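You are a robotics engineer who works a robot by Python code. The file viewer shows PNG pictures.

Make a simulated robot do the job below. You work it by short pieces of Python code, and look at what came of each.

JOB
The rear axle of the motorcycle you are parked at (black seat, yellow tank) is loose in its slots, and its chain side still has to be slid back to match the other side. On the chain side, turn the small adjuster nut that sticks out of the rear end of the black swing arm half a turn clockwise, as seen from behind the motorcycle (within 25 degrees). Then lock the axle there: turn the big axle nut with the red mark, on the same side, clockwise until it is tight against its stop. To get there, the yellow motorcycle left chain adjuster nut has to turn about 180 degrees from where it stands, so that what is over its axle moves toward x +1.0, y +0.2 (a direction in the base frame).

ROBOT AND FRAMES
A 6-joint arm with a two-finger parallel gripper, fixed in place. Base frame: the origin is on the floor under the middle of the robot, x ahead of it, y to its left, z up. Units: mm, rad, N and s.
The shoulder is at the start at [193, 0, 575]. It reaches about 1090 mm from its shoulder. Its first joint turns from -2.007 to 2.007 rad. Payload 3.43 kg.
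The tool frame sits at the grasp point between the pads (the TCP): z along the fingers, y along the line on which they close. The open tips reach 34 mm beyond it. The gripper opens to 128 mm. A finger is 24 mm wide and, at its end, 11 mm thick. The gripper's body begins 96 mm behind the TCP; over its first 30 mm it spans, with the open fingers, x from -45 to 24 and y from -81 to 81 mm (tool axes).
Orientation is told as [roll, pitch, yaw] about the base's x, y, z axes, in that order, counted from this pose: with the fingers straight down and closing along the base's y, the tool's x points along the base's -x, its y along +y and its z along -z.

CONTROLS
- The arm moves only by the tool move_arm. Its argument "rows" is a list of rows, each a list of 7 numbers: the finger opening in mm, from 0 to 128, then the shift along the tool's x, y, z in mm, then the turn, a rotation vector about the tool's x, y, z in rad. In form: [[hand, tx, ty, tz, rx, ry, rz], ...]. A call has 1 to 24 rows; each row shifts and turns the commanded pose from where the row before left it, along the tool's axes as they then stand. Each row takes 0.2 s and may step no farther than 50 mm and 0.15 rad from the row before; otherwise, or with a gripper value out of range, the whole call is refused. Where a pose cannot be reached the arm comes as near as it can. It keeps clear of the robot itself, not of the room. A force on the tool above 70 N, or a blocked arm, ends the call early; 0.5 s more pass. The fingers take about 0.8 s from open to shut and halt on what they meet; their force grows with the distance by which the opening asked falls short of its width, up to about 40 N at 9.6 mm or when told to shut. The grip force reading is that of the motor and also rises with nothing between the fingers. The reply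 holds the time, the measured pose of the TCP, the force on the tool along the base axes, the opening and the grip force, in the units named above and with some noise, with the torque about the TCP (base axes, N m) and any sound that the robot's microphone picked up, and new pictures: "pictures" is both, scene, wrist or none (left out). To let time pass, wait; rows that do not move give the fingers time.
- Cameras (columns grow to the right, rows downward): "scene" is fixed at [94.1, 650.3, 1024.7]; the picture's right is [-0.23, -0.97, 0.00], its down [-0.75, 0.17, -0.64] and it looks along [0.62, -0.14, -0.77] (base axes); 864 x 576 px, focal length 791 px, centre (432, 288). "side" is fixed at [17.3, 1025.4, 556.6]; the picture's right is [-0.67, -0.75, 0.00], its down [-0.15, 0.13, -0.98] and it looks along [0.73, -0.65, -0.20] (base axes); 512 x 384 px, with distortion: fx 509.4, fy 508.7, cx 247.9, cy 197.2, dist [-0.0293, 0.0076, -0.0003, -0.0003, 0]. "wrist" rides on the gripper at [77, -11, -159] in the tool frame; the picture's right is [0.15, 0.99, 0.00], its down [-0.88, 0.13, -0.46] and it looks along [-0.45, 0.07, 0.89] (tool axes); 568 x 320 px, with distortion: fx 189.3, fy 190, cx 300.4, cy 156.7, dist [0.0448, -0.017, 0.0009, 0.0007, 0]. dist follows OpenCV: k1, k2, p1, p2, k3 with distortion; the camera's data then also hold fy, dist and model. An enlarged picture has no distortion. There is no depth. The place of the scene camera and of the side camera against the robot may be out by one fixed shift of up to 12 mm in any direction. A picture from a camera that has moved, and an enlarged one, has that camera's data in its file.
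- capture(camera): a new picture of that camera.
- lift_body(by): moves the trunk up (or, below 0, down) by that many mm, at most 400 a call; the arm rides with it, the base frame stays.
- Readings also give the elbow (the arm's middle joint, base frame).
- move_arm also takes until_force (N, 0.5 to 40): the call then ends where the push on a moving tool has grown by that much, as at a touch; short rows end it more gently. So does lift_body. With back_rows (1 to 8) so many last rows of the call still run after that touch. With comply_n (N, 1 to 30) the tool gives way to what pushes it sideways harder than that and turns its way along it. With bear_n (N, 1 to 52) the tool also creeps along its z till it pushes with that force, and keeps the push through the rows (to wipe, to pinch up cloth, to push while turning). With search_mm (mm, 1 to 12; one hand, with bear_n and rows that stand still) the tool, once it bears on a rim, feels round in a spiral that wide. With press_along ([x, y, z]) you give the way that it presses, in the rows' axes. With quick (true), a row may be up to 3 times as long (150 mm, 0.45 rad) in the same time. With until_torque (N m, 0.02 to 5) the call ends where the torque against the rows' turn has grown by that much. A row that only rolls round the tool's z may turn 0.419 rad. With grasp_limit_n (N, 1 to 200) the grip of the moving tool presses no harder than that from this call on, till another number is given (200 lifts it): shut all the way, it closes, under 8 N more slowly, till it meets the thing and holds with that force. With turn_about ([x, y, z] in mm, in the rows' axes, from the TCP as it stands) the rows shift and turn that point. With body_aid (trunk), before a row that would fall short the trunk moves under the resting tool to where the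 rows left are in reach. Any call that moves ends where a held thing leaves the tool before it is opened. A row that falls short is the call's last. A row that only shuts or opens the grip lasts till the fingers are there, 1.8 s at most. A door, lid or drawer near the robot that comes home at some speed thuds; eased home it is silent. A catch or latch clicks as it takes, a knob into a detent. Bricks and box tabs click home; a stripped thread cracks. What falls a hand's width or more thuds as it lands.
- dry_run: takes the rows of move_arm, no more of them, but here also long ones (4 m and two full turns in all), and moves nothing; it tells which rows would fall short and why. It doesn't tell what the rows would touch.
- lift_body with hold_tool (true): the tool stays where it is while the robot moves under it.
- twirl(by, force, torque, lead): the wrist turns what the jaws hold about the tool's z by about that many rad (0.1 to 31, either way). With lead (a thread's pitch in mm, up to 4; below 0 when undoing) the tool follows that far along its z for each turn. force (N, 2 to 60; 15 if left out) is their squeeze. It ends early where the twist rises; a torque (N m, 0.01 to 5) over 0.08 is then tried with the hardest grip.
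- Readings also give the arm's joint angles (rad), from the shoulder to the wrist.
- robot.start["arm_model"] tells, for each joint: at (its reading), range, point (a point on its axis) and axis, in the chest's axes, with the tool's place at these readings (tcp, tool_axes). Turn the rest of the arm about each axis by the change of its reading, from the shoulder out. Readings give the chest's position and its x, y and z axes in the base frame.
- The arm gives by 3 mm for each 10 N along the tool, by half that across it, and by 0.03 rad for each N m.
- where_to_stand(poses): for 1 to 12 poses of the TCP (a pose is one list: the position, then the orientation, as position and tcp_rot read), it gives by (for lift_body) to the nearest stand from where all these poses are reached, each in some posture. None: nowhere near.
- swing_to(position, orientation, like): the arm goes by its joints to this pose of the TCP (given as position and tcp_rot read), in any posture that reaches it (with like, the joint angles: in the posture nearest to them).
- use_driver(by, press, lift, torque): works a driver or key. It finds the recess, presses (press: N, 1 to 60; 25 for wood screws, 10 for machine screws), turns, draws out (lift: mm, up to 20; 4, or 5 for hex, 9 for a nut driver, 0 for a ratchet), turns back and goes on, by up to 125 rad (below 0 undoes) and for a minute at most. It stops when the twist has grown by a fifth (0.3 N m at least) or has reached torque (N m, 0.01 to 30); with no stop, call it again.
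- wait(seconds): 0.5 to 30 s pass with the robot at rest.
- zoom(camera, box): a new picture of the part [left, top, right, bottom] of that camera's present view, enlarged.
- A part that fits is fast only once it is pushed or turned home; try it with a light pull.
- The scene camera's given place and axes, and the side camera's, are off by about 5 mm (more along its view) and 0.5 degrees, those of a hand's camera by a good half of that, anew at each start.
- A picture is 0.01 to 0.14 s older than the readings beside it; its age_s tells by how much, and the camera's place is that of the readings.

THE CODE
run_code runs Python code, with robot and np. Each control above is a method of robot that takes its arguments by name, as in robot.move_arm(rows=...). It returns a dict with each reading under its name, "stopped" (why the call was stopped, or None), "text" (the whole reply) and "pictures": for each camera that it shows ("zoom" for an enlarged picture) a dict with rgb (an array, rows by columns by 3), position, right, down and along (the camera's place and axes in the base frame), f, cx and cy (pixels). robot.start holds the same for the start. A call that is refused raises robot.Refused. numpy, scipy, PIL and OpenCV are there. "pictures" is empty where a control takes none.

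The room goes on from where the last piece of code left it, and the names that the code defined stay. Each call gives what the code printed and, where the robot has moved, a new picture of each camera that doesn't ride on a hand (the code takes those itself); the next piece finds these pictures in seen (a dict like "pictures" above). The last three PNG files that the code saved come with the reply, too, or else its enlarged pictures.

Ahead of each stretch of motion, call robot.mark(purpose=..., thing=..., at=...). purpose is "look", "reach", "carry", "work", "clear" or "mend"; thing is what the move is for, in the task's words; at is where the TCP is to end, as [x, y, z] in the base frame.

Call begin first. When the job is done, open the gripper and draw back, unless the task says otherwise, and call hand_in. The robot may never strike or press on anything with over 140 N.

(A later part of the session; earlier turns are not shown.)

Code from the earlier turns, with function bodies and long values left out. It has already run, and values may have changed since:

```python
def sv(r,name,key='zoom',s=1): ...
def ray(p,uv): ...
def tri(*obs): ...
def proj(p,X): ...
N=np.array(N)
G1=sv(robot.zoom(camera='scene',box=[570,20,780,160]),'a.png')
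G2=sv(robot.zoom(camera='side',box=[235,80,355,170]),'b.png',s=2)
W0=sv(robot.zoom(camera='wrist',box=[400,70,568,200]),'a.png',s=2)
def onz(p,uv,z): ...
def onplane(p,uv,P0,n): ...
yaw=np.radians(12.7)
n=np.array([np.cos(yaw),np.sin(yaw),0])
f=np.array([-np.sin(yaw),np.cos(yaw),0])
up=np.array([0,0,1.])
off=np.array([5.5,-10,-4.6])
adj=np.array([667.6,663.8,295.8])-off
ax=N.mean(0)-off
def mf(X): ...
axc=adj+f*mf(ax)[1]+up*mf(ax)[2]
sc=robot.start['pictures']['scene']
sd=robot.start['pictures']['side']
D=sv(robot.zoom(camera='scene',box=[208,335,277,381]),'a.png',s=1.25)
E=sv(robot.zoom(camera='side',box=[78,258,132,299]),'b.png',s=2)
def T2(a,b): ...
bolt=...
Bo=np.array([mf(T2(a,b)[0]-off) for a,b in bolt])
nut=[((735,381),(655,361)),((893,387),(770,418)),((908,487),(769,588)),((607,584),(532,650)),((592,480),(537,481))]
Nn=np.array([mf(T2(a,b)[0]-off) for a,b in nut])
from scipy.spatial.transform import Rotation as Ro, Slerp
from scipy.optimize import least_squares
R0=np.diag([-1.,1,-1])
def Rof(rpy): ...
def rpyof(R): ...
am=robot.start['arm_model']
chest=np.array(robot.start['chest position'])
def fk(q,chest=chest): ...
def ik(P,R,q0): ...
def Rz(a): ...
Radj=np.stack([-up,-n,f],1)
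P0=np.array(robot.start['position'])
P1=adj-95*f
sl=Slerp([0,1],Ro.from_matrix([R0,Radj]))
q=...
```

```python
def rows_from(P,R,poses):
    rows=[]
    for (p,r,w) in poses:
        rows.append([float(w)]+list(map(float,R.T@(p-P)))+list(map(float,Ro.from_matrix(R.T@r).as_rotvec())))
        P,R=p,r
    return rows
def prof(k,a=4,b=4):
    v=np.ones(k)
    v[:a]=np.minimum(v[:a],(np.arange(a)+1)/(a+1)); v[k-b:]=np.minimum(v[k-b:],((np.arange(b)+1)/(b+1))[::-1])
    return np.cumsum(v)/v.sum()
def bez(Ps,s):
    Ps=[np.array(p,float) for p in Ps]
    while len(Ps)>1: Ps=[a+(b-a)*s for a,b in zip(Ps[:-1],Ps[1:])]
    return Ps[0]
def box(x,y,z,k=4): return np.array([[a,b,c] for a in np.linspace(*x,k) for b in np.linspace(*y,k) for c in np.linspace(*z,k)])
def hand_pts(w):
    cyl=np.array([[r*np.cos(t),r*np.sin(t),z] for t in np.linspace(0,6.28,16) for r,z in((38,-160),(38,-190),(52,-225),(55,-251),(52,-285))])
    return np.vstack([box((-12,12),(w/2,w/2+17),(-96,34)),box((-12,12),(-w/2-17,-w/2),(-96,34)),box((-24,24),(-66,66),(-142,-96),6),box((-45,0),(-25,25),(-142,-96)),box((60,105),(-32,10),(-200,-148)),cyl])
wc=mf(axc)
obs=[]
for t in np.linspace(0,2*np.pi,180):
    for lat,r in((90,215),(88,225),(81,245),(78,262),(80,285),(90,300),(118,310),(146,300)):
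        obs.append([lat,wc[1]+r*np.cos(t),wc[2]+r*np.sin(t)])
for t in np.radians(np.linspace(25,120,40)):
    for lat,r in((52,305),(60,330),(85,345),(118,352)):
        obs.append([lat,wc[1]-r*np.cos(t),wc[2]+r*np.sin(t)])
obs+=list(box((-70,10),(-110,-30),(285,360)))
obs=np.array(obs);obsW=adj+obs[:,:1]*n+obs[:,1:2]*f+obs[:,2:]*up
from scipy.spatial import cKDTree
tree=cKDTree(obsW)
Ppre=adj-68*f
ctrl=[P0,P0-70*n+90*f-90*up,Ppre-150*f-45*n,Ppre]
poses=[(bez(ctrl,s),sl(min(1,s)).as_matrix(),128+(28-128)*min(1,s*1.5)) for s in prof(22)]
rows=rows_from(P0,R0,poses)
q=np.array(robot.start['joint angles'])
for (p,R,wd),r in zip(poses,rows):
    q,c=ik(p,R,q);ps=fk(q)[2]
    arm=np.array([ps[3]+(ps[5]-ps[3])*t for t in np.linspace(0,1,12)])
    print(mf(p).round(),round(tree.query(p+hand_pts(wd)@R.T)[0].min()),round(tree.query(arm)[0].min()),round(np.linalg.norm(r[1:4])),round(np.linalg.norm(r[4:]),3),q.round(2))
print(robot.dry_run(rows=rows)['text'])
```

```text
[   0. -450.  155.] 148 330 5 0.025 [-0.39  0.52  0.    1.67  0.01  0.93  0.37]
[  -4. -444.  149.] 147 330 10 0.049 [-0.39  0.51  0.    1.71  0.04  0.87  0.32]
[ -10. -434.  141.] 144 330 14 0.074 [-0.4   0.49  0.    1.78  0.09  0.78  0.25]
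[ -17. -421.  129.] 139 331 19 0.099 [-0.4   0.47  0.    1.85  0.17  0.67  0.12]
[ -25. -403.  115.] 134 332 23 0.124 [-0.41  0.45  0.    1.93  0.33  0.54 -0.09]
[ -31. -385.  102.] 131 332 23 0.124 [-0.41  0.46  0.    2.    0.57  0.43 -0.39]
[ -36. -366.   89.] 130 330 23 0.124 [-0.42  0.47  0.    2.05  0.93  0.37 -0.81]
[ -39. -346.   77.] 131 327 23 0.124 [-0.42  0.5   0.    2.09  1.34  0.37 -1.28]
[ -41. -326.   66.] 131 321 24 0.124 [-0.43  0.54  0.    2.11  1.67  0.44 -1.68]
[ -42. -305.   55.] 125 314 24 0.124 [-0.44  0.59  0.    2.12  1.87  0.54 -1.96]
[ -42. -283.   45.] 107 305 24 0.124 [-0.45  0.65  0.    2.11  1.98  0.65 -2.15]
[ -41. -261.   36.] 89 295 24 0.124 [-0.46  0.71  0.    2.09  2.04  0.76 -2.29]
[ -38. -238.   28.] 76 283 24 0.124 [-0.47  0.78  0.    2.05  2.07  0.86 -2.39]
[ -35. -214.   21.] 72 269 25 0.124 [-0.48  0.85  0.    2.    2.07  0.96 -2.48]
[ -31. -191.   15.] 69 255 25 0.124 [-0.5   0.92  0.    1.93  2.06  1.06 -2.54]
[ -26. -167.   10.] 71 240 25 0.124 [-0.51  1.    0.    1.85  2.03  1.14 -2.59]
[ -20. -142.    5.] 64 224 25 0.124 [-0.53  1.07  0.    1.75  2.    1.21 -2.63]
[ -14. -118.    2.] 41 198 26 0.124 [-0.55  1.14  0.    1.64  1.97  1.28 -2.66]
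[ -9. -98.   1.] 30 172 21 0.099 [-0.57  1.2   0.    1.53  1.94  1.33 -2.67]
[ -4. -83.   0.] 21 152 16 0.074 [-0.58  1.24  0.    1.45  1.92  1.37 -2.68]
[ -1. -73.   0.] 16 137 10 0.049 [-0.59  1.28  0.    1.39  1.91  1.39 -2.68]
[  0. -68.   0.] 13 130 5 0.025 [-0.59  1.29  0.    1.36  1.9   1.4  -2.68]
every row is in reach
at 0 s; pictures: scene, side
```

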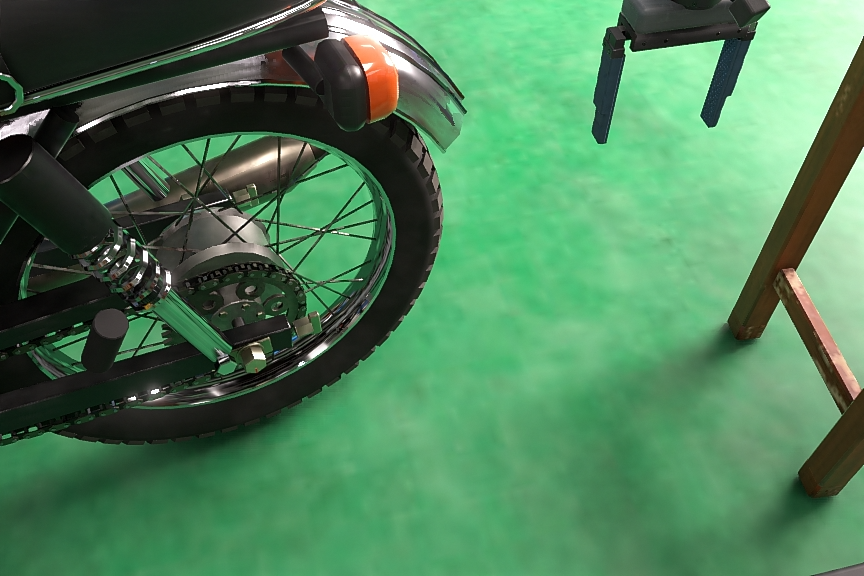

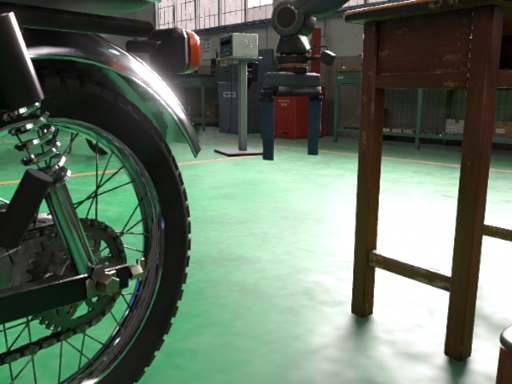

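```python
T1=sv(robot.zoom(camera='side',box=[320,0,512,144]),'a.png',s=2)
T3=sv(robot.zoom(camera='side',box=[320,240,512,384]),'b.png',s=2)
T4=sv(robot.capture(camera='wrist'),'c.png',key='wrist',s=2)
for uv in [(728,325),(737,339),(759,338),(798,476),(811,496),(836,495)]: print('scene',uv,onz(sc,uv,-4)-off)
for uv in [(352,314),(362,318),(373,314),(445,354),(458,361),(471,356)]: print('side',uv,onz(sd,uv,-4)-off)
for uv in [(226,56),(226,72),(40,6),(40,20)]: print('wrist',uv,onz(T4,uv,0))
```

```text
scene (728, 325) [741.004  14.298   0.6  ]
scene (737, 339) [711.766  13.152   0.6  ]
scene (759, 338) [705.625 -22.27    0.6  ]
scene (798, 476) [472.342  40.714   0.6  ]
scene (811, 496) [440.861  38.649   0.6  ]
scene (836, 495) [434.382   4.006   0.6  ]
side (352, 314) [748.926  14.271   0.6  ]
side (362, 318) [717.052  14.986   0.6  ]
side (373, 314) [712.266 -26.133   0.6  ]
side (445, 354) [483.747  32.154   0.6  ]
side (458, 361) [450.079  39.981   0.6  ]
side (471, 356) [440.9    -1.505   0.6  ]
wrist (226, 56) [712.048   9.572   0.   ]
wrist (226, 72) [753.964   7.886   0.   ]
wrist (40, 6) [ 662.328 -469.569    0.   ]
wrist (40, 20) [ 695.815 -480.705    0.   ]
at 0 s; pictures: a.png, b.png, c.png
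```

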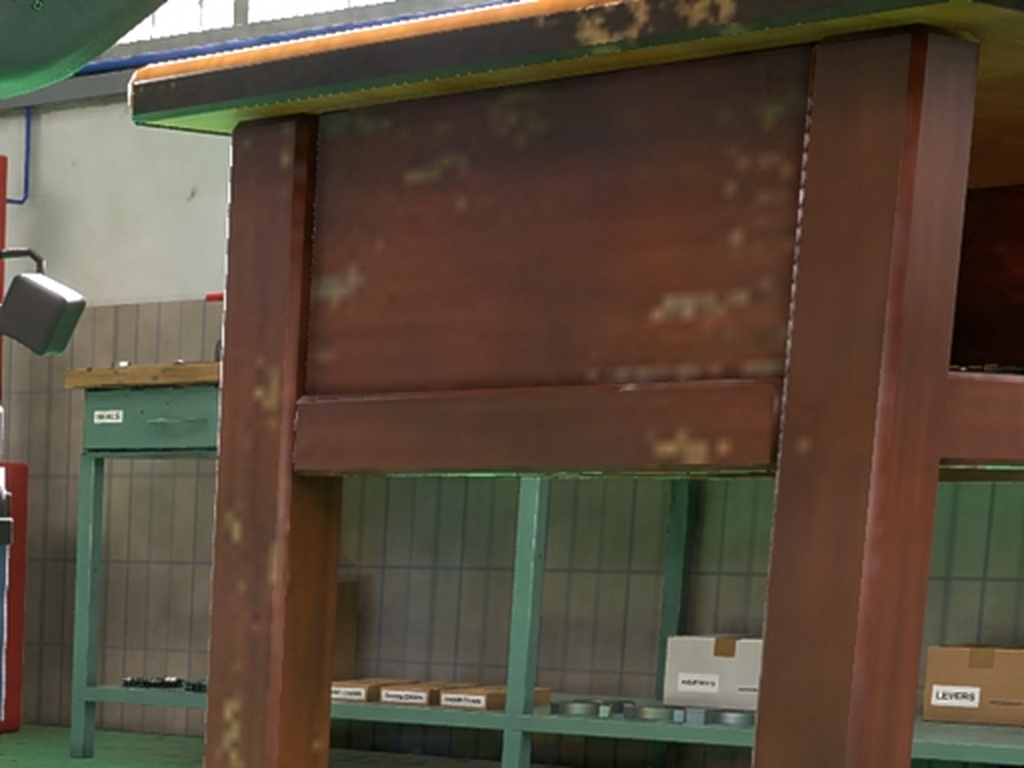

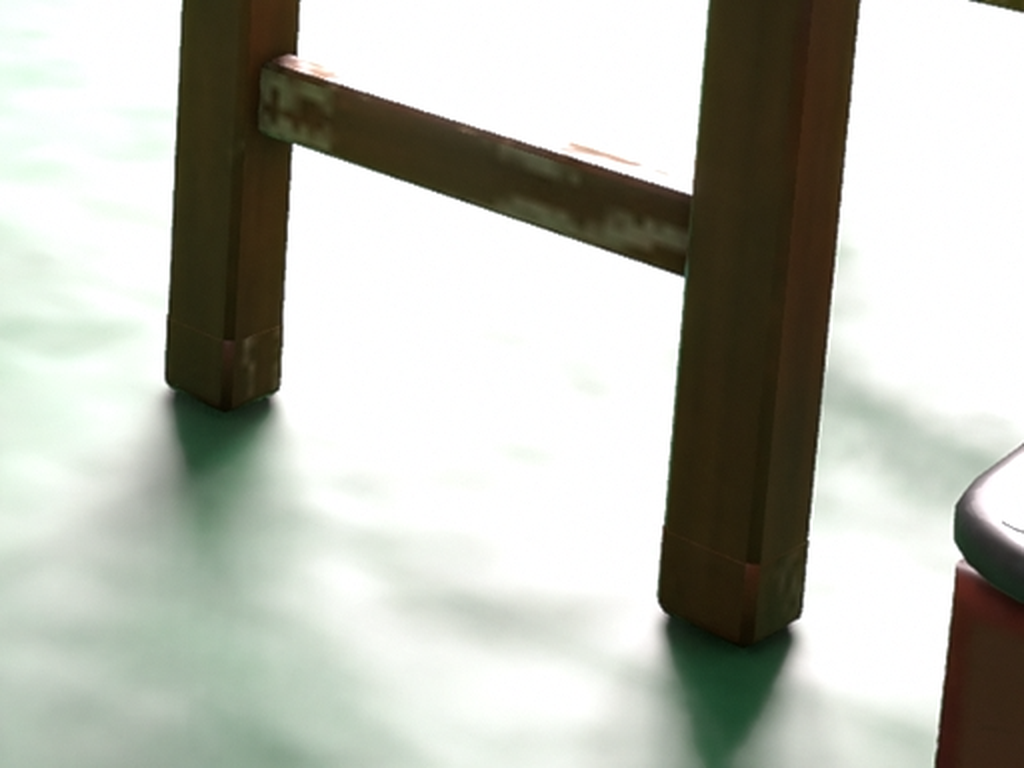

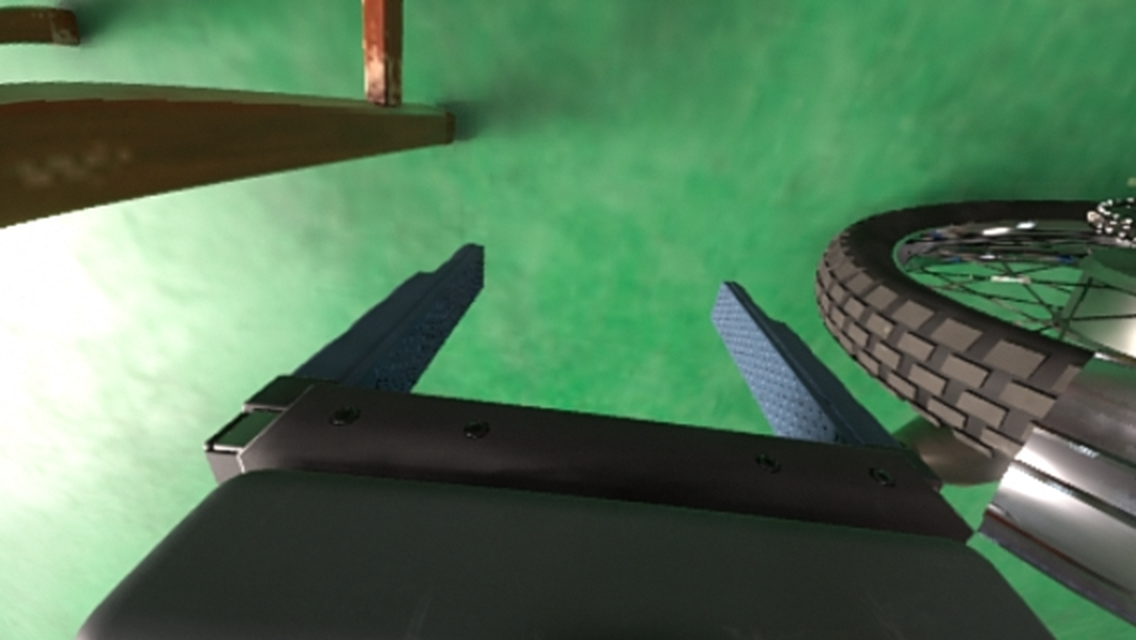

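```python
tn=np.array([0.095,0.995,0])
a=onplane(T1,np.array((920,26))/2,np.array([442,40,0])+off,tn)-off;b=onplane(T1,np.array((305,114))/2,np.array([442,40,0])+off,tn)-off
print(a,b);zu=(a[2]+b[2])/2
cs=[onz(T1,np.array(uv)/2,zu+off[2])-off for uv in [(133,124),(600,47),(900,5),(965,-1),(1020,8)]]
for c in cs: print(c)
print(onplane(T1,np.array((140,68))/2,cs[0]+off,tn)-off,onplane(T1,np.array((550,0))/2,cs[0]+off,tn)-off)
def segd(p,a,b):
    t=np.clip(((p-a)@(b-a))/((b-a)@(b-a)),0,1);return np.linalg.norm(p-(a+np.outer(t,b-a)),axis=1).min()
tab=np.array([cs[3]+(cs[0]-cs[3])*t+up*h for t in np.linspace(0,1,60) for h in (0,12,25)]+[[440,41,z] for z in np.linspace(300,zu,50)])
q=np.array(robot.start['joint angles']);ps=fk(q)[2];print('start',segd(tab,ps[1],ps[3]),segd(tab,ps[3],ps[5]))
for (p,R,wd) in poses+[(adj-35*f,Radj,0)]:
    q,c=ik(p,R,q);ps=fk(q)[2];print(q[:2],ps[3].round(),round(segd(tab,ps[1],ps[3])),round(segd(tab,ps[3],ps[5])))
```

```text
[444.874  39.726 724.146] [714.133  14.017 724.378]
[782.008  44.79  724.262]
[542.037  81.321 724.262]
[432.382  85.173 724.262]
[413.329  80.209 724.262]
[407.845  49.396 724.262]
[779.087  45.069 747.317] [572.922  64.753 746.432]
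start 87.99786921623422 118.05555710148468
[-0.388  0.523] [420.  93. 918.] 90 116
[-0.391  0.507] [415.  92. 922.] 94 114
[-0.395  0.487] [408.  90. 927.] 100 109
[-0.4    0.467] [401.  88. 931.] 105 103
[-0.407  0.455] [396.  88. 934.] 109 94
[-0.412  0.456] [396.  89. 934.] 108 87
[-0.418  0.471] [401.  93. 930.] 104 81
[-0.424  0.499] [409.  98. 924.] 97 78
[-0.431  0.539] [421. 105. 914.] 86 76
[-0.438  0.59 ] [435. 114. 901.] 73 77
[-0.447  0.649] [451. 124. 885.] 58 81
[-0.457  0.713] [467. 135. 866.] 43 86
[-0.469  0.782] [483. 147. 844.] 32 93
[-0.482  0.852] [497. 159. 820.] 32 100
[-0.497  0.924] [509. 172. 795.] 35 108
[-0.514  0.995] [519. 184. 769.] 47 116
[-0.532  1.067] [527. 197. 742.] 63 127
[-0.551  1.139] [533. 209. 713.] 81 140
[-0.567  1.198] [536. 218. 690.] 96 153
[-0.579  1.244] [537. 225. 671.] 101 165
[-0.588  1.276] [537. 230. 658.] 103 174
[-0.592  1.292] [537. 232. 651.] 104 178
[-0.638  1.31 ] [527. 248. 643.] 115 196
at 0 s; pictures: none, as the robot has not moved
```

```python
c0=np.array([410,90,zu]);c1=np.array([782,52,zu]);c2=c0-200*tn
tab=np.array([c0+(c1-c0)*t+up*h for t in np.linspace(0,1,60) for h in (0,12,25)]+[c0+(c2-c0)*t+up*h for t in np.linspace(0,1,20) for h in (0,25)]+[[x,41-(x-440)*.095,z] for x in (440,480,710,750) for z in np.linspace(100,zu,60)])
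def armclear(q):
    ps=fk(q)[2];d=(ps[2]-ps[1]);d/=np.linalg.norm(d)
    return min(segd(tab,ps[1],ps[3]),segd(tab,ps[1],ps[1]+d*330)),segd(tab,ps[3],ps[5])
qs=np.array(robot.start['joint angles'])
qe,_=ik(Ppre,Radj,[-0.59,1.29,0,1.36,1.9,1.4,-2.68])
def path(ctrlq,ss,tf=lambda s:s):
    out=[]
    for s in ss:
        j=bez(ctrlq,s);q=np.array([j[0],j[1],0,j[2],0,0,0]);W=fk(q)[2][5]
        R=sl(np.clip(tf(s),0,1)).as_matrix()
        e0=P0-fk(qs)[0]
        out.append((W+251*R[:,2]+e0*(1-s),R,128+(28-128)*min(1,s*1.6)))
    return out
ctrlq=[qs[[0,1,3]],[-0.75,0.42,2.05],[-1.12,0.85,2.2],[-0.66,1.2,1.72],qe[[0,1,3]]]
def report(poses,P,R,q):
    rows=rows_from(P,R,poses)
    for (p,R,wd),r in zip(poses,rows):
        q,c=ik(p,R,q);ps=fk(q)[2]
        arm=np.array([ps[3]+(ps[5]-ps[3])*t for t in np.linspace(0,1,12)])
        print(mf(p).round(),'hand',round(tree.query(p+hand_pts(wd)@R.T)[0].min()),'fore',round(tree.query(arm)[0].min()),'table',np.round(armclear(q)),round(np.linalg.norm(r[1:4])),round(np.linalg.norm(r[4:]),3),q.round(2))
    return rows
poses=path(ctrlq,np.linspace(0,1,25)[1:],lambda s:s*1.05)
rows=report(poses,P0,R0,qs)
```

```text
[  -5. -407.  144.] hand 117 fore 303 table [ 87. 121.] 48 0.097 [-0.45  0.52  0.    1.71  0.05  0.84  0.36]
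[ -14. -364.  127.] hand 88 fore 279 table [ 92. 128.] 48 0.097 [-0.51  0.52  0.    1.77  0.1   0.72  0.31]
[ -23. -322.  109.] hand 78 fore 252 table [ 95. 135.] 46 0.097 [-0.56  0.52  0.    1.82  0.17  0.59  0.25]
[ -33. -284.   92.] hand 82 fore 229 table [ 96. 140.] 44 0.097 [-0.62  0.54  0.    1.87  0.26  0.47  0.15]
[ -43. -248.   74.] hand 95 fore 210 table [ 96. 146.] 41 0.097 [-0.66  0.56  0.    1.91  0.42  0.35 -0.01]
[ -52. -216.   58.] hand 100 fore 198 table [ 96. 151.] 38 0.097 [-0.71  0.59  0.    1.94  0.72  0.25 -0.32]
[ -61. -187.   43.] hand 104 fore 191 table [ 96. 156.] 34 0.097 [-0.75  0.62  0.    1.96  1.26  0.19 -0.9 ]
[ -68. -160.   29.] hand 106 fore 192 table [ 96. 161.] 31 0.097 [-0.78  0.66  0.    1.97  1.88  0.22 -1.54]
[ -74. -137.   17.] hand 112 fore 197 table [ 97. 166.] 27 0.097 [-0.8   0.7   0.    1.98  2.23  0.3  -1.93]
[ -79. -116.    6.] hand 120 fore 206 table [ 98. 171.] 24 0.097 [-0.82  0.74  0.    1.98  2.39  0.4  -2.15]
[-81. -98.  -4.] hand 128 fore 216 table [100. 175.] 21 0.097 [-0.83  0.79  0.    1.97  2.47  0.5  -2.28]
[-82. -83. -12.] hand 135 fore 223 table [100. 179.] 18 0.097 [-0.83  0.84  0.    1.95  2.49  0.6  -2.37]
[-82. -70. -19.] hand 136 fore 228 table [100. 181.] 15 0.097 [-0.83  0.89  0.    1.93  2.49  0.7  -2.43]
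[-79. -59. -25.] hand 131 fore 231 table [ 98. 183.] 12 0.097 [-0.82  0.94  0.    1.9   2.47  0.79 -2.49]
[-75. -52. -29.] hand 125 fore 227 table [ 95. 184.] 10 0.097 [-0.81  0.98  0.    1.86  2.43  0.87 -2.54]
[-70. -46. -32.] hand 117 fore 222 table [ 92. 185.] 8 0.097 [-0.79  1.03  0.    1.82  2.38  0.95 -2.58]
[-64. -44. -34.] hand 107 fore 217 table [ 90. 185.] 7 0.097 [-0.76  1.07  0.    1.77  2.32  1.03 -2.61]
[-56. -43. -33.] hand 96 fore 210 table [ 88. 183.] 7 0.097 [-0.74  1.12  0.    1.72  2.26  1.1  -2.64]
[-49. -45. -31.] hand 84 fore 195 table [ 87. 181.] 8 0.097 [-0.71  1.16  0.    1.66  2.19  1.16 -2.66]
[-41. -49. -27.] hand 71 fore 181 table [ 87. 178.] 10 0.097 [-0.68  1.19  0.    1.61  2.12  1.23 -2.69]
[-34. -54. -21.] hand 57 fore 168 table [ 88. 175.] 11 0.097 [-0.65  1.22  0.    1.54  2.05  1.29 -2.7 ]
[-27. -60. -12.] hand 44 fore 155 table [ 89. 173.] 12 0.097 [-0.63  1.25  0.    1.48  1.98  1.35 -2.72]
[-19. -65.  -2.] hand 31 fore 142 table [ 91. 171.] 13 0.084 [-0.61  1.27  0.    1.42  1.92  1.41 -2.72]
[  0. -68.   0.] hand 13 fore 130 table [ 93. 171.] 20 0.0 [-0.59  1.29  0.    1.36  1.9   1.4  -2.68]
at 0 s; pictures: none, as the robot has not moved
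```

```python
def W_(a): return adj+a[0]*n+a[1]*f+a[2]*up
def ik3(W,q0):
    s=least_squares(lambda x:fk([x[0],x[1],0,x[2],0,0,0])[2][5]-W,np.array(q0)[[0,1,3]]).x
    return np.array([s[0],s[1],0,s[2],0,0,0])
for c1_,c2_,c3_ in [((-90,-220,110),(-260,-100,0),(-70,-80,-15)),((-120,-200,130),(-260,-110,0),(-70,-85,-10)),((-110,-200,120),(-300,-120,10),(-90,-85,-10))]:
    ctrl=[P0,W_(c1_),W_(c2_),W_(c3_),Ppre]
    cl=[]
    for s in np.linspace(0,1,21):
        p=bez(ctrl,s);R=sl(s).as_matrix();cl.append(round(armclear(ik3(p-251*R[:,2],qs))[0]))
    print(cl)
ctrl=[P0,W_((-110,-200,120)),W_((-300,-120,10)),W_((-90,-85,-10)),Ppre]
ss=np.linspace(0,1,25)[1:]
poses=[(bez(ctrl,s),sl(s).as_matrix(),128+(28-128)*min(1,s*1.6)) for s in ss]
rows=report(poses,P0,R0,qs)
```

```text
[80, 95, 107, 116, 122, 125, 125, 122, 117, 110, 103, 96, 90, 86, 80, 74, 68, 67, 72, 81, 93]
[80, 98, 113, 123, 130, 133, 133, 130, 123, 116, 107, 99, 91, 85, 79, 73, 67, 66, 70, 80, 93]
[80, 97, 112, 122, 130, 134, 135, 133, 127, 120, 112, 103, 95, 89, 82, 75, 69, 66, 70, 79, 93]
[ -17. -412.  151.] hand 125 fore 315 table [ 95. 120.] 45 0.093 [-0.44  0.49  0.    1.75  0.05  0.85  0.36]
[ -37. -375.  143.] hand 109 fore 292 table [107. 126.] 43 0.093 [-0.5   0.45  0.    1.84  0.1   0.73  0.32]
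[ -58. -342.  134.] hand 111 fore 271 table [117. 129.] 41 0.093 [-0.55  0.42  0.    1.92  0.16  0.61  0.26]
[ -77. -311.  124.] hand 122 fore 259 table [125. 131.] 38 0.093 [-0.6   0.4   0.    2.    0.25  0.49  0.17]
[ -96. -283.  113.] hand 139 fore 254 table [131. 131.] 35 0.093 [-0.65  0.39  0.    2.07  0.39  0.37  0.02]
[-113. -257.  102.] hand 145 fore 254 table [134. 131.] 33 0.093 [-0.7   0.39  0.    2.13  0.64  0.26 -0.24]
[-128. -234.   91.] hand 149 fore 257 table [135. 131.] 30 0.093 [-0.74  0.4   0.    2.18  1.15  0.19 -0.78]
[-141. -213.   81.] hand 160 fore 263 table [134. 132.] 27 0.093 [-0.77  0.42  0.    2.22  1.84  0.2  -1.49]
[-151. -194.   70.] hand 171 fore 269 table [131. 135.] 24 0.093 [-0.8   0.46  0.    2.25  2.26  0.28 -1.95]
[-158. -178.   60.] hand 179 fore 275 table [125. 139.] 21 0.093 [-0.82  0.5   0.    2.27  2.45  0.39 -2.18]
[-162. -162.   50.] hand 187 fore 282 table [119. 142.] 18 0.093 [-0.83  0.54  0.    2.28  2.53  0.51 -2.32]
[-162. -149.   41.] hand 195 fore 288 table [112. 147.] 16 0.093 [-0.83  0.6   0.    2.27  2.56  0.62 -2.42]
[-160. -137.   33.] hand 199 fore 293 table [105. 151.] 15 0.093 [-0.82  0.65  0.    2.25  2.56  0.73 -2.49]
[-155. -126.   25.] hand 195 fore 295 table [ 98. 155.] 14 0.093 [-0.81  0.71  0.    2.23  2.53  0.82 -2.54]
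[-146. -116.   19.] hand 186 fore 293 table [ 92. 158.] 14 0.093 [-0.79  0.77  0.    2.19  2.49  0.91 -2.59]
[-135. -108.   13.] hand 176 fore 290 table [ 87. 161.] 15 0.093 [-0.77  0.83  0.    2.13  2.44  0.98 -2.63]
[-122. -100.    8.] hand 164 fore 280 table [ 81. 161.] 16 0.093 [-0.75  0.89  0.    2.07  2.38  1.05 -2.66]
[-106.  -94.    4.] hand 145 fore 263 table [ 75. 160.] 17 0.093 [-0.72  0.95  0.    2.    2.31  1.11 -2.69]
[-89. -88.   1.] hand 123 fore 245 table [ 69. 158.] 18 0.093 [-0.69  1.    0.    1.91  2.23  1.16 -2.7 ]
[-71. -83.  -1.] hand 100 fore 228 table [ 66. 157.] 19 0.093 [-0.67  1.06  0.    1.82  2.16  1.21 -2.71]
[-52. -78.  -2.] hand 77 fore 207 table [ 67. 157.] 19 0.093 [-0.64  1.11  0.    1.72  2.09  1.26 -2.71]
[-34. -74.  -2.] hand 55 fore 180 table [ 72. 158.] 19 0.093 [-0.62  1.17  0.    1.6   2.02  1.3  -2.7 ]
[-16. -71.  -1.] hand 34 fore 154 table [ 81. 162.] 18 0.093 [-0.61  1.23  0.    1.48  1.96  1.35 -2.69]
[  0. -68.   0.] hand 13 fore 130 table [ 93. 171.] 16 0.093 [-0.59  1.29  0.    1.36  1.9   1.4  -2.68]
at 0 s; pictures: none, as the robot has not moved
```

```python
for c1_,c2_,c3_ in [((-70,-230,100),(-190,-90,-40),(-60,-78,-70)),((-60,-240,100),(-170,-80,-40),(-60,-72,-80)),((-60,-240,100),(-200,-80,-30),(-60,-72,-60))]:
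    ctrl=[P0,W_(c1_),W_(c2_),W_(c3_),Ppre]
    cl=[]
    for s in np.linspace(0,1,21):
        p=bez(ctrl,s);R=sl(min(1,s*1.1)).as_matrix();cl.append(round(armclear(ik3(p-251*R[:,2],qs))[0]))
    print(cl)
ctrl=[P0,W_((-60,-240,100)),W_((-200,-80,-30)),W_((-60,-72,-60)),Ppre]
ss=prof(17,3,2)*0.62
poses=[(bez(ctrl,s),sl(min(1,s*1.1)).as_matrix(),128+(28-128)*min(1,s*1.7)) for s in ss]
rows=report(poses,P0,R0,qs)
print(robot.dry_run(rows=rows)['text'])
```

```text
[80, 93, 102, 108, 111, 110, 106, 99, 91, 85, 80, 79, 76, 72, 71, 72, 78, 85, 94, 95, 93]
[80, 92, 101, 106, 108, 107, 102, 95, 88, 82, 79, 78, 76, 73, 72, 75, 81, 88, 97, 96, 93]
[80, 92, 101, 108, 111, 110, 107, 100, 93, 87, 82, 81, 78, 74, 72, 72, 77, 84, 93, 95, 93]
[  -0. -444.  156.] hand 143 fore 326 table [ 83. 113.] 10 0.026 [-0.4   0.52  0.    1.67  0.01  0.93  0.37]
[  -6. -426.  150.] hand 132 fore 318 table [ 88. 115.] 20 0.052 [-0.42  0.51  0.    1.71  0.04  0.87  0.35]
[ -15. -400.  142.] hand 116 fore 308 table [ 95. 119.] 29 0.079 [-0.45  0.49  0.    1.77  0.08  0.77  0.3 ]
[ -28. -366.  129.] hand 102 fore 292 table [102. 121.] 38 0.105 [-0.5   0.47  0.    1.85  0.16  0.64  0.22]
[ -41. -334.  116.] hand 102 fore 275 table [108. 123.] 37 0.105 [-0.54  0.46  0.    1.92  0.26  0.52  0.1 ]
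[ -54. -303.  102.] hand 107 fore 264 table [110. 124.] 36 0.105 [-0.58  0.46  0.    1.99  0.43  0.39 -0.09]
[ -66. -275.   88.] hand 121 fore 256 table [111. 125.] 34 0.105 [-0.62  0.47  0.    2.04  0.74  0.29 -0.42]
[ -76. -248.   74.] hand 136 fore 252 table [109. 127.] 32 0.105 [-0.65  0.5   0.    2.08  1.26  0.24 -0.97]
[ -86. -223.   60.] hand 132 fore 251 table [104. 130.] 30 0.105 [-0.68  0.53  0.    2.12  1.82  0.27 -1.57]
[ -94. -200.   47.] hand 131 fore 254 table [ 98. 134.] 28 0.105 [-0.71  0.58  0.    2.14  2.16  0.36 -1.96]
[ -99. -179.   34.] hand 132 fore 259 table [ 92. 139.] 25 0.105 [-0.73  0.63  0.    2.14  2.33  0.47 -2.18]
[-103. -160.   22.] hand 137 fore 267 table [ 87. 144.] 23 0.105 [-0.74  0.69  0.    2.14  2.41  0.59 -2.32]
[-105. -144.   11.] hand 142 fore 274 table [ 83. 150.] 20 0.105 [-0.75  0.75  0.    2.12  2.44  0.7  -2.43]
[-104. -129.    1.] hand 148 fore 274 table [ 81. 155.] 18 0.105 [-0.74  0.81  0.    2.09  2.43  0.81 -2.5 ]
[-101. -116.   -8.] hand 152 fore 269 table [ 80. 159.] 16 0.105 [-0.74  0.87  0.    2.05  2.41  0.91 -2.57]
[ -98. -108.  -13.] hand 146 fore 265 table [ 78. 160.] 9 0.07 [-0.73  0.91  0.    2.02  2.38  0.97 -2.6 ]
[ -96. -105.  -15.] hand 143 fore 263 table [ 77. 161.] 5 0.035 [-0.73  0.93  0.    2.    2.37  0.99 -2.62]
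every row is in reach
at 0 s; pictures: scene, side
```

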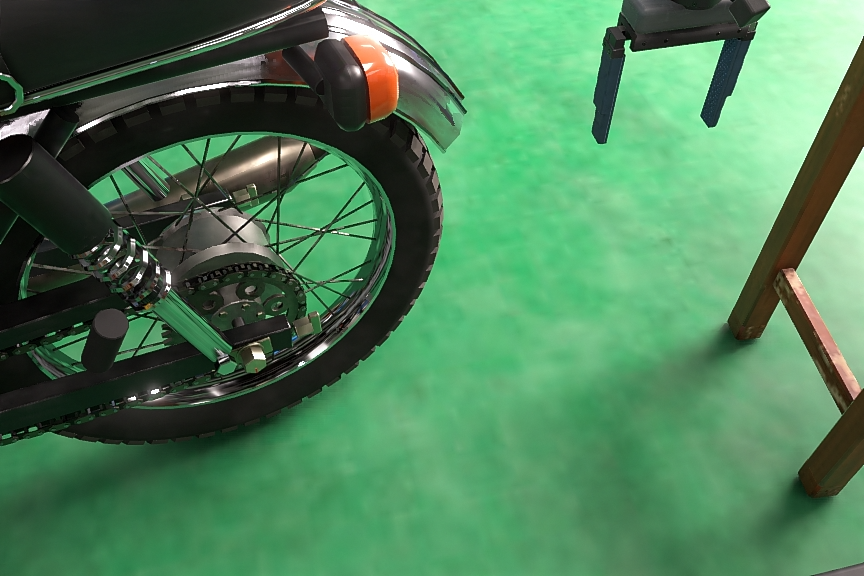

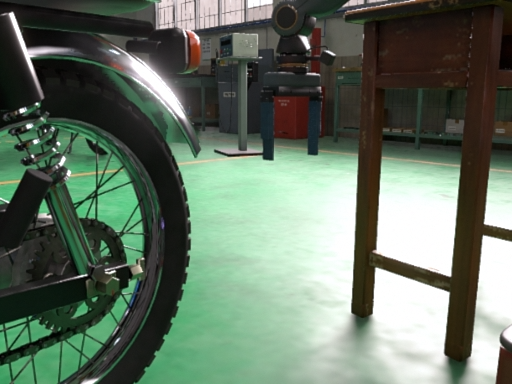

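```python
L1=np.hypot(np.hypot(229.2,93.3),341.8);a1=np.arctan2(np.hypot(229.2,93.3),341.8)-am['at'][1]
dv=np.array(am['point'][5])-np.array(am['point'][3]);L2=np.linalg.norm(dv);a2=np.arctan2(np.hypot(dv[0],dv[1]),dv[2])-am['at'][1]-am['at'][3]
af=np.arccos(am['axis'][4][2])-am['at'][1]-am['at'][3]
def geo(W,sh=chest):
    d=W-sh;az=np.arctan2(d[1],d[0]);r=np.hypot(d[0],d[1]);D=np.linalg.norm(d);e=np.array([np.cos(az),np.sin(az),0])
    t=np.arctan2(r,d[2]);t1=t-np.arccos(np.clip((L1**2+D**2-L2**2)/(2*L1*D),-1,1));t2=t+np.arccos(np.clip((L2**2+D**2-L1**2)/(2*L2*D),-1,1))
    dirn=lambda a:e*np.sin(a)+up*np.cos(a)
    El=sh+L1*dirn(t1);j2=t1-a1;j3=t2-a2-j2
    return np.array([-az,j2,j3]),El,sh+330*dirn(j2),dirn(j2+j3+af)
def clr(p,R,sh=chest):
    j,El,tu,fd=geo(p-251*R[:,2],sh)
    return min(segd(tab,sh,El),segd(tab,sh,tu)),np.arccos(fd@R[:,2])
def mk(x,ss):
    ctrl=[P0,W_(x[0:3]),W_(x[3:6]),W_(x[6:9]),Ppre];dr=[np.zeros(3),x[9:12]/200,x[12:15]/200,x[15:18]/200,np.zeros(3)]
    return [(bez(ctrl,s),Ro.from_rotvec(bez(dr,s)).as_matrix()@sl(s).as_matrix(),128+(28-128)*min(1,s*1.7)) for s in ss]
SS=np.linspace(0,1,31)
def res(x):
    ps=mk(x,SS);r=[]
    Pp=np.array([p for p,_,_ in ps]);Rr=Ro.from_matrix([R for _,R,_ in ps]);dR=(Rr[1:]*Rr[:-1].inv()).as_rotvec()
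    r+=list(np.diff(Pp,axis=0).ravel()*.3)+list(dR.ravel()*60)+list(np.diff(Pp,2,axis=0).ravel()*2)+list(np.diff(dR,axis=0).ravel()*400)
    for s,(p,R,wd) in zip(SS,ps):
        c,j5=clr(p,R);want=np.interp(s,[0,.15,.85,1],[80,106,106,92])
        r+=[max(0,want-c)*2,max(0,.3-j5)*200,max(0,mf(p)[1]+62)*.5,max(0,np.interp(s,[0,.8,1],[60,60,12])-tree.query(p+hand_pts(wd)[::3]@R.T)[0].min())]
    return np.array(r)
x0=np.r_[-60,-240,100,-200,-80,-30,-60,-72,-60,np.zeros(9)].astype(float)
sol=least_squares(res,x0,max_nfev=25,diff_step=None);x=sol.x;print(x.round())
poses=mk(x,np.linspace(0,1,27)[1:]);rows=report(poses,P0,R0,qs)
print([R[:,2].round(2).tolist() for _,R,_ in poses[::2]])
```

```text
[ -53. -298.  129. -138.  -90.  104.  -59.  -40.  -19.   67.    9.  -43.   93.  -15. -173.  150.   28.  -72.]
[  -6. -429.  154.] hand 132 fore 332 table [ 90. 108.] 26 0.11 [-0.4   0.49  0.    1.73  0.11  0.85  0.31]
[ -15. -404.  149.] hand 115 fore 333 table [100. 105.] 27 0.107 [-0.41  0.46  0.    1.82  0.23  0.73  0.23]
[ -24. -378.  145.] hand 98 fore 332 table [108. 101.] 27 0.105 [-0.43  0.43  0.    1.9   0.37  0.6   0.12]
[ -33. -353.  140.] hand 86 fore 324 table [115.  99.] 27 0.103 [-0.46  0.4   0.    1.98  0.57  0.48 -0.04]
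[ -42. -328.  134.] hand 80 fore 317 table [119.  97.] 27 0.102 [-0.49  0.39  0.    2.06  0.86  0.37 -0.29]
[ -50. -303.  129.] hand 80 fore 309 table [122.  97.] 27 0.1 [-0.53  0.39  0.    2.12  1.34  0.29 -0.73]
[ -57. -278.  122.] hand 81 fore 303 table [123. 100.] 26 0.098 [-0.58  0.4   0.    2.18  1.95  0.29 -1.31]
[ -63. -254.  116.] hand 87 fore 297 table [121. 104.] 26 0.096 [-0.63  0.43  0.    2.22  2.42  0.38 -1.75]
[ -69. -231.  109.] hand 95 fore 292 table [117. 112.] 25 0.095 [-0.68  0.47  0.    2.26  2.7   0.51 -2.  ]
[ -73. -209.  101.] hand 105 fore 290 table [112. 122.] 24 0.093 [-0.73  0.52  0.    2.27  2.87  0.65 -2.14]
[ -76. -188.   93.] hand 116 fore 291 table [107. 135.] 22 0.091 [-0.78  0.58  0.    2.27  2.97  0.79 -2.23]
[ -79. -169.   85.] hand 116 fore 295 table [105. 149.] 21 0.09 [-0.82  0.65  0.    2.26  3.04  0.93 -2.3 ]
[ -79. -151.   77.] hand 117 fore 297 table [106. 164.] 20 0.089 [-0.85  0.72  0.    2.24  3.08  1.06 -2.35]
[ -79. -134.   68.] hand 119 fore 296 table [110. 177.] 19 0.089 [-0.88  0.8   0.    2.2   3.09  1.18 -2.39]
[ -78. -119.   59.] hand 122 fore 292 table [112. 189.] 18 0.09 [-0.89  0.87  0.    2.16  3.09  1.28 -2.44]
[ -75. -106.   50.] hand 123 fore 286 table [113. 197.] 16 0.091 [-0.89  0.94  0.    2.1   3.06  1.36 -2.48]
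[-71. -94.  41.] hand 123 fore 280 table [112. 203.] 15 0.093 [-0.89  1.    0.    2.05  3.01  1.44 -2.53]
[-66. -84.  33.] hand 123 fore 274 table [112. 208.] 14 0.096 [-0.87  1.06  0.    1.98  2.95  1.49 -2.58]
[-60. -76.  25.] hand 124 fore 269 table [110. 209.] 13 0.099 [-0.84  1.12  0.    1.92  2.86  1.53 -2.63]
[-53. -70.  17.] hand 124 fore 266 table [109. 208.] 12 0.102 [-0.81  1.16  0.    1.85  2.76  1.55 -2.68]
[-45. -66.  11.] hand 108 fore 258 table [107. 205.] 11 0.106 [-0.78  1.2   0.    1.77  2.64  1.55 -2.72]
[-37. -63.   5.] hand 90 fore 233 table [104. 200.] 10 0.111 [-0.74  1.24  0.    1.7   2.51  1.54 -2.75]
[-28. -62.   1.] hand 71 fore 206 table [102. 194.] 10 0.116 [-0.7   1.26  0.    1.62  2.37  1.51 -2.77]
[-18. -62.  -1.] hand 53 fore 180 table [ 99. 186.] 10 0.122 [-0.66  1.28  0.    1.53  2.22  1.48 -2.76]
[ -9. -64.  -2.] hand 33 fore 155 table [ 96. 178.] 10 0.128 [-0.62  1.29  0.    1.45  2.07  1.44 -2.73]
[  0. -68.   0.] hand 13 fore 130 table [ 93. 171.] 10 0.136 [-0.59  1.29  0.    1.36  1.9   1.4  -2.68]
[[0.04, 0.1, -0.99], [0.13, 0.29, -0.95], [0.24, 0.44, -0.87], [0.36, 0.55, -0.75], [0.46, 0.64, -0.62], [0.54, 0.7, -0.47], [0.58, 0.75, -0.32], [0.58, 0.8, -0.18], [0.53, 0.85, -0.04], [0.43, 0.9, 0.06], [0.28, 0.95, 0.12], [0.1, 0.99, 0.13], [-0.11, 0.99, 0.06]]
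at 0 s; pictures: none, as the robot has not moved
```

```python
def j4of(p,R,sh=chest):
    j,El,tu,fd=geo(p-251*R[:,2],sh);l=np.array([np.sin(j[0]),np.cos(j[0]),0]);dn=np.cross(l,fd)
    a=np.arctan2(R[:,2]@l,R[:,2]@dn);return a if a>-1.5 else a+2*np.pi
def res2(x):
    return np.r_[res(x),[max(0,j4of(p,R)-2.66)*300 for p,R,_ in mk(x,SS)]]
sol=least_squares(res2,x,max_nfev=25);x=sol.x;print(x.round())
poses=mk(x,np.linspace(0,1,27)[1:]);rows=report(poses,P0,R0,qs)
print([R[:,2].round(2).tolist() for _,R,_ in poses[::2]])
```

```text
[ -90. -258.  104. -236.   -4.   21. -131.  -52.  -84.   10.   28.  -15.    2.   43.  -27.  118.   29.  -42.]
[ -12. -422.  150.] hand 133 fore 319 table [ 89. 115.] 35 0.076 [-0.42  0.5   0.    1.72  0.06  0.88  0.34]
[ -27. -391.  141.] hand 115 fore 309 table [ 97. 118.] 36 0.076 [-0.46  0.48  0.    1.79  0.13  0.78  0.29]
[ -43. -360.  131.] hand 107 fore 292 table [104. 121.] 36 0.076 [-0.5   0.46  0.    1.86  0.21  0.69  0.23]
[ -58. -329.  121.] hand 110 fore 276 table [110. 124.] 36 0.077 [-0.54  0.45  0.    1.92  0.3   0.6   0.14]
[ -73. -299.  111.] hand 116 fore 263 table [114. 126.] 35 0.079 [-0.58  0.44  0.    1.98  0.44  0.5   0.03]
[ -87. -270.  100.] hand 130 fore 253 table [117. 128.] 34 0.081 [-0.62  0.45  0.    2.03  0.63  0.41 -0.16]
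[ -99. -242.   89.] hand 138 fore 247 table [118. 131.] 33 0.083 [-0.67  0.46  0.    2.08  0.92  0.33 -0.44]
[-111. -215.   78.] hand 136 fore 244 table [117. 134.] 31 0.086 [-0.7   0.48  0.    2.12  1.35  0.29 -0.87]
[-121. -190.   67.] hand 141 fore 244 table [115. 137.] 29 0.088 [-0.74  0.51  0.    2.15  1.82  0.31 -1.35]
[-130. -167.   55.] hand 152 fore 249 table [112. 142.] 27 0.091 [-0.78  0.55  0.    2.17  2.18  0.39 -1.72]
[-136. -147.   44.] hand 166 fore 256 table [108. 149.] 25 0.093 [-0.8   0.6   0.    2.19  2.4   0.5  -1.95]
[-141. -128.   33.] hand 181 fore 267 table [106. 157.] 22 0.095 [-0.83  0.66  0.    2.19  2.53  0.63 -2.11]
[-144. -111.   23.] hand 192 fore 278 table [105. 165.] 20 0.097 [-0.85  0.72  0.    2.19  2.61  0.76 -2.22]
[-144.  -97.   13.] hand 199 fore 284 table [106. 174.] 17 0.098 [-0.86  0.79  0.    2.17  2.65  0.89 -2.31]
[-143.  -85.    4.] hand 201 fore 287 table [107. 183.] 15 0.099 [-0.86  0.86  0.    2.14  2.67  1.02 -2.38]
[-139.  -76.   -5.] hand 201 fore 286 table [107. 190.] 13 0.099 [-0.86  0.93  0.    2.1   2.67  1.13 -2.45]
[-133.  -68.  -12.] hand 193 fore 283 table [105. 196.] 12 0.099 [-0.85  1.    0.    2.05  2.65  1.23 -2.51]
[-125.  -63.  -19.] hand 182 fore 279 table [105. 202.] 12 0.099 [-0.84  1.06  0.    2.    2.61  1.31 -2.56]
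[-115.  -59.  -24.] hand 168 fore 275 table [105. 204.] 12 0.097 [-0.82  1.12  0.    1.93  2.57  1.38 -2.62]
[-103.  -57.  -27.] hand 152 fore 273 table [106. 204.] 13 0.096 [-0.79  1.17  0.    1.86  2.51  1.43 -2.66]
[-90. -57. -28.] hand 133 fore 265 table [105. 202.] 14 0.095 [-0.76  1.21  0.    1.79  2.43  1.46 -2.71]
[-74. -58. -28.] hand 113 fore 242 table [104. 199.] 15 0.094 [-0.73  1.25  0.    1.71  2.35  1.47 -2.74]
[-57. -60. -25.] hand 90 fore 216 table [103. 194.] 17 0.094 [-0.69  1.27  0.    1.63  2.26  1.47 -2.75]
[-39. -62. -19.] hand 66 fore 188 table [100. 187.] 19 0.096 [-0.65  1.28  0.    1.55  2.15  1.46 -2.75]
[-20. -65. -11.] hand 40 fore 159 table [ 96. 179.] 21 0.1 [-0.62  1.29  0.    1.46  2.03  1.43 -2.73]
[  0. -68.   0.] hand 13 fore 130 table [ 93. 171.] 23 0.108 [-0.59  1.29  0.    1.36  1.9   1.4  -2.68]
[[0.02, 0.06, -1.0], [0.06, 0.18, -0.98], [0.1, 0.31, -0.95], [0.14, 0.44, -0.89], [0.18, 0.57, -0.81], [0.21, 0.69, -0.7], [0.23, 0.79, -0.56], [0.24, 0.88, -0.41], [0.22, 0.94, -0.26], [0.18, 0.98, -0.12], [0.11, 0.99, -0.01], [0.0, 1.0, 0.05], [-0.14, 0.99, 0.04]]
at 0 s; pictures: none, as the robot has not moved
```

```python
poses=mk(x,prof(22,2,2)*0.85)
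rows=rows_from(P0,R0,poses)
print(max(np.linalg.norm(r[1:4]) for r in rows),max(np.linalg.norm(r[4:]) for r in rows))
d=robot.dry_run(rows=rows);print(d['text'])
if 'every row' in d['text']:
    robot.mark(purpose='reach',thing='chain-side adjuster nut',at=poses[-1][0].round(1).tolist())
    r=robot.move_arm(rows=rows,pictures='wrist');print(r['text'])
    cmdP,cmdR=poses[-1][:2];print(cmdP,rpyof(cmdR))
    Wa=sv(r,'a.png','wrist',2)
```

```text
39.81044057019399 0.10983187680557784
every row is in reach
clock: 4.9
position: [603.7, 601.3, 272.2]
tcp_rot: [1.712, -1.304, -0.193]
wrist_force: [-0.7, -0.1, -0.2]
ft_torque: [0.01, -0.03, 0.03]
width: 28.0
grip_force: 0.1
joint angles: [-0.724, 1.246, 0.0, 1.71, 2.347, 1.478, -2.745]
elbow: [503.4, 275.3, 670.6]
joints allow a turn about the tool's z of: [5.76, -0.175]
trunk travel left (down, up): [-90.0, 700.0]
chest position: [193.1, 0.5, 574.8]
chest axes: [[1.0, 0.0, -0.0001], [0.0, 1.0, -0.0001], [0.0001, 0.0001, 1.0]]
[604.154 601.192 272.828] [ 1.701 -1.3   -0.179]
at 5 s; pictures: scene, side, a.png
```

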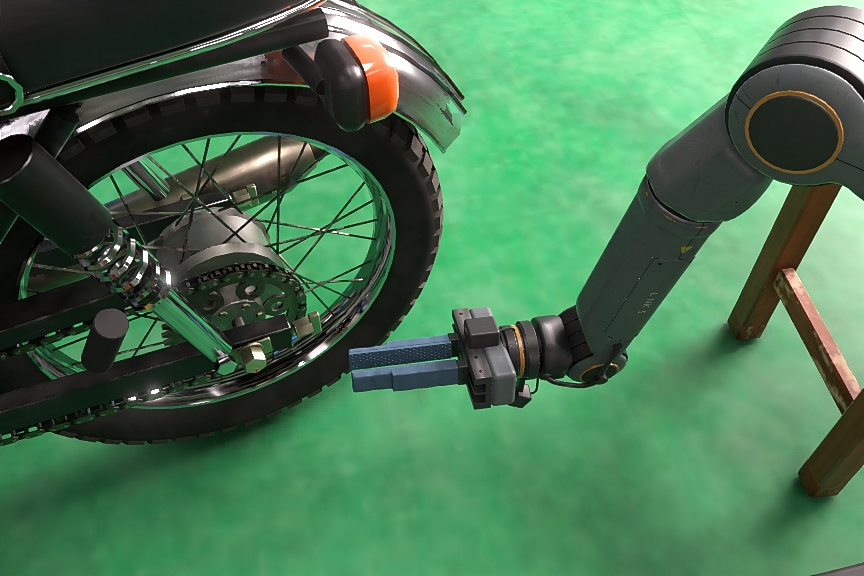

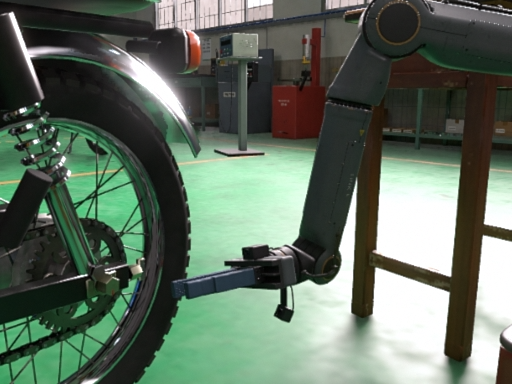

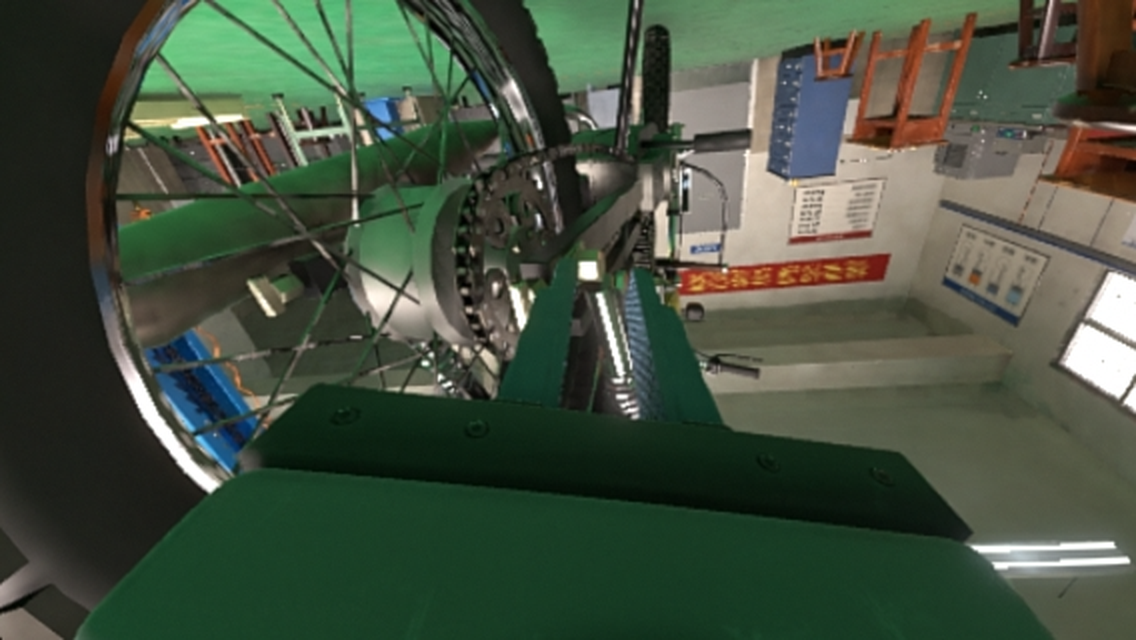

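```python
H1=sv(robot.zoom(camera='scene',box=[285,305,429,401]),'a.png',s=1.25)
H2=sv(robot.zoom(camera='side',box=[120,245,216,317]),'b.png',s=2)
H3=sv(robot.zoom(camera='wrist',box=[235,110,335,166]),'c.png',s=2)
Pm=np.array(r['position']);Rm=Rof(r['tcp_rot'])
tips=np.array([[sx*12,sy*14,34] for sx in(-1,1) for sy in(-1,1)])
print(tips);print(proj(H1,Pm+tips@Rm.T+off)*1.25);print(proj(H2,Pm+tips@Rm.T+off)*2)
bar=np.array([W_((a,-12,b)) for a in(-3.5,3.5) for b in(-17,17)]);print(proj(H3,bar)*2)
```

```text
[[-12 -14  34]
 [-12  14  34]
 [ 12 -14  34]
 [ 12  14  34]]
[[487.084 368.526]
 [503.775 486.157]
 [497.589 487.583]
 [514.29  606.416]]
[[601.355 408.57 ]
 [702.846 414.153]
 [623.516 577.455]
 [725.761 588.057]]
[[258.796 358.128]
 [323.442 616.899]
 [203.188 357.572]
 [270.871 614.353]]
at 5 s; pictures: a.png, b.png, c.png
```

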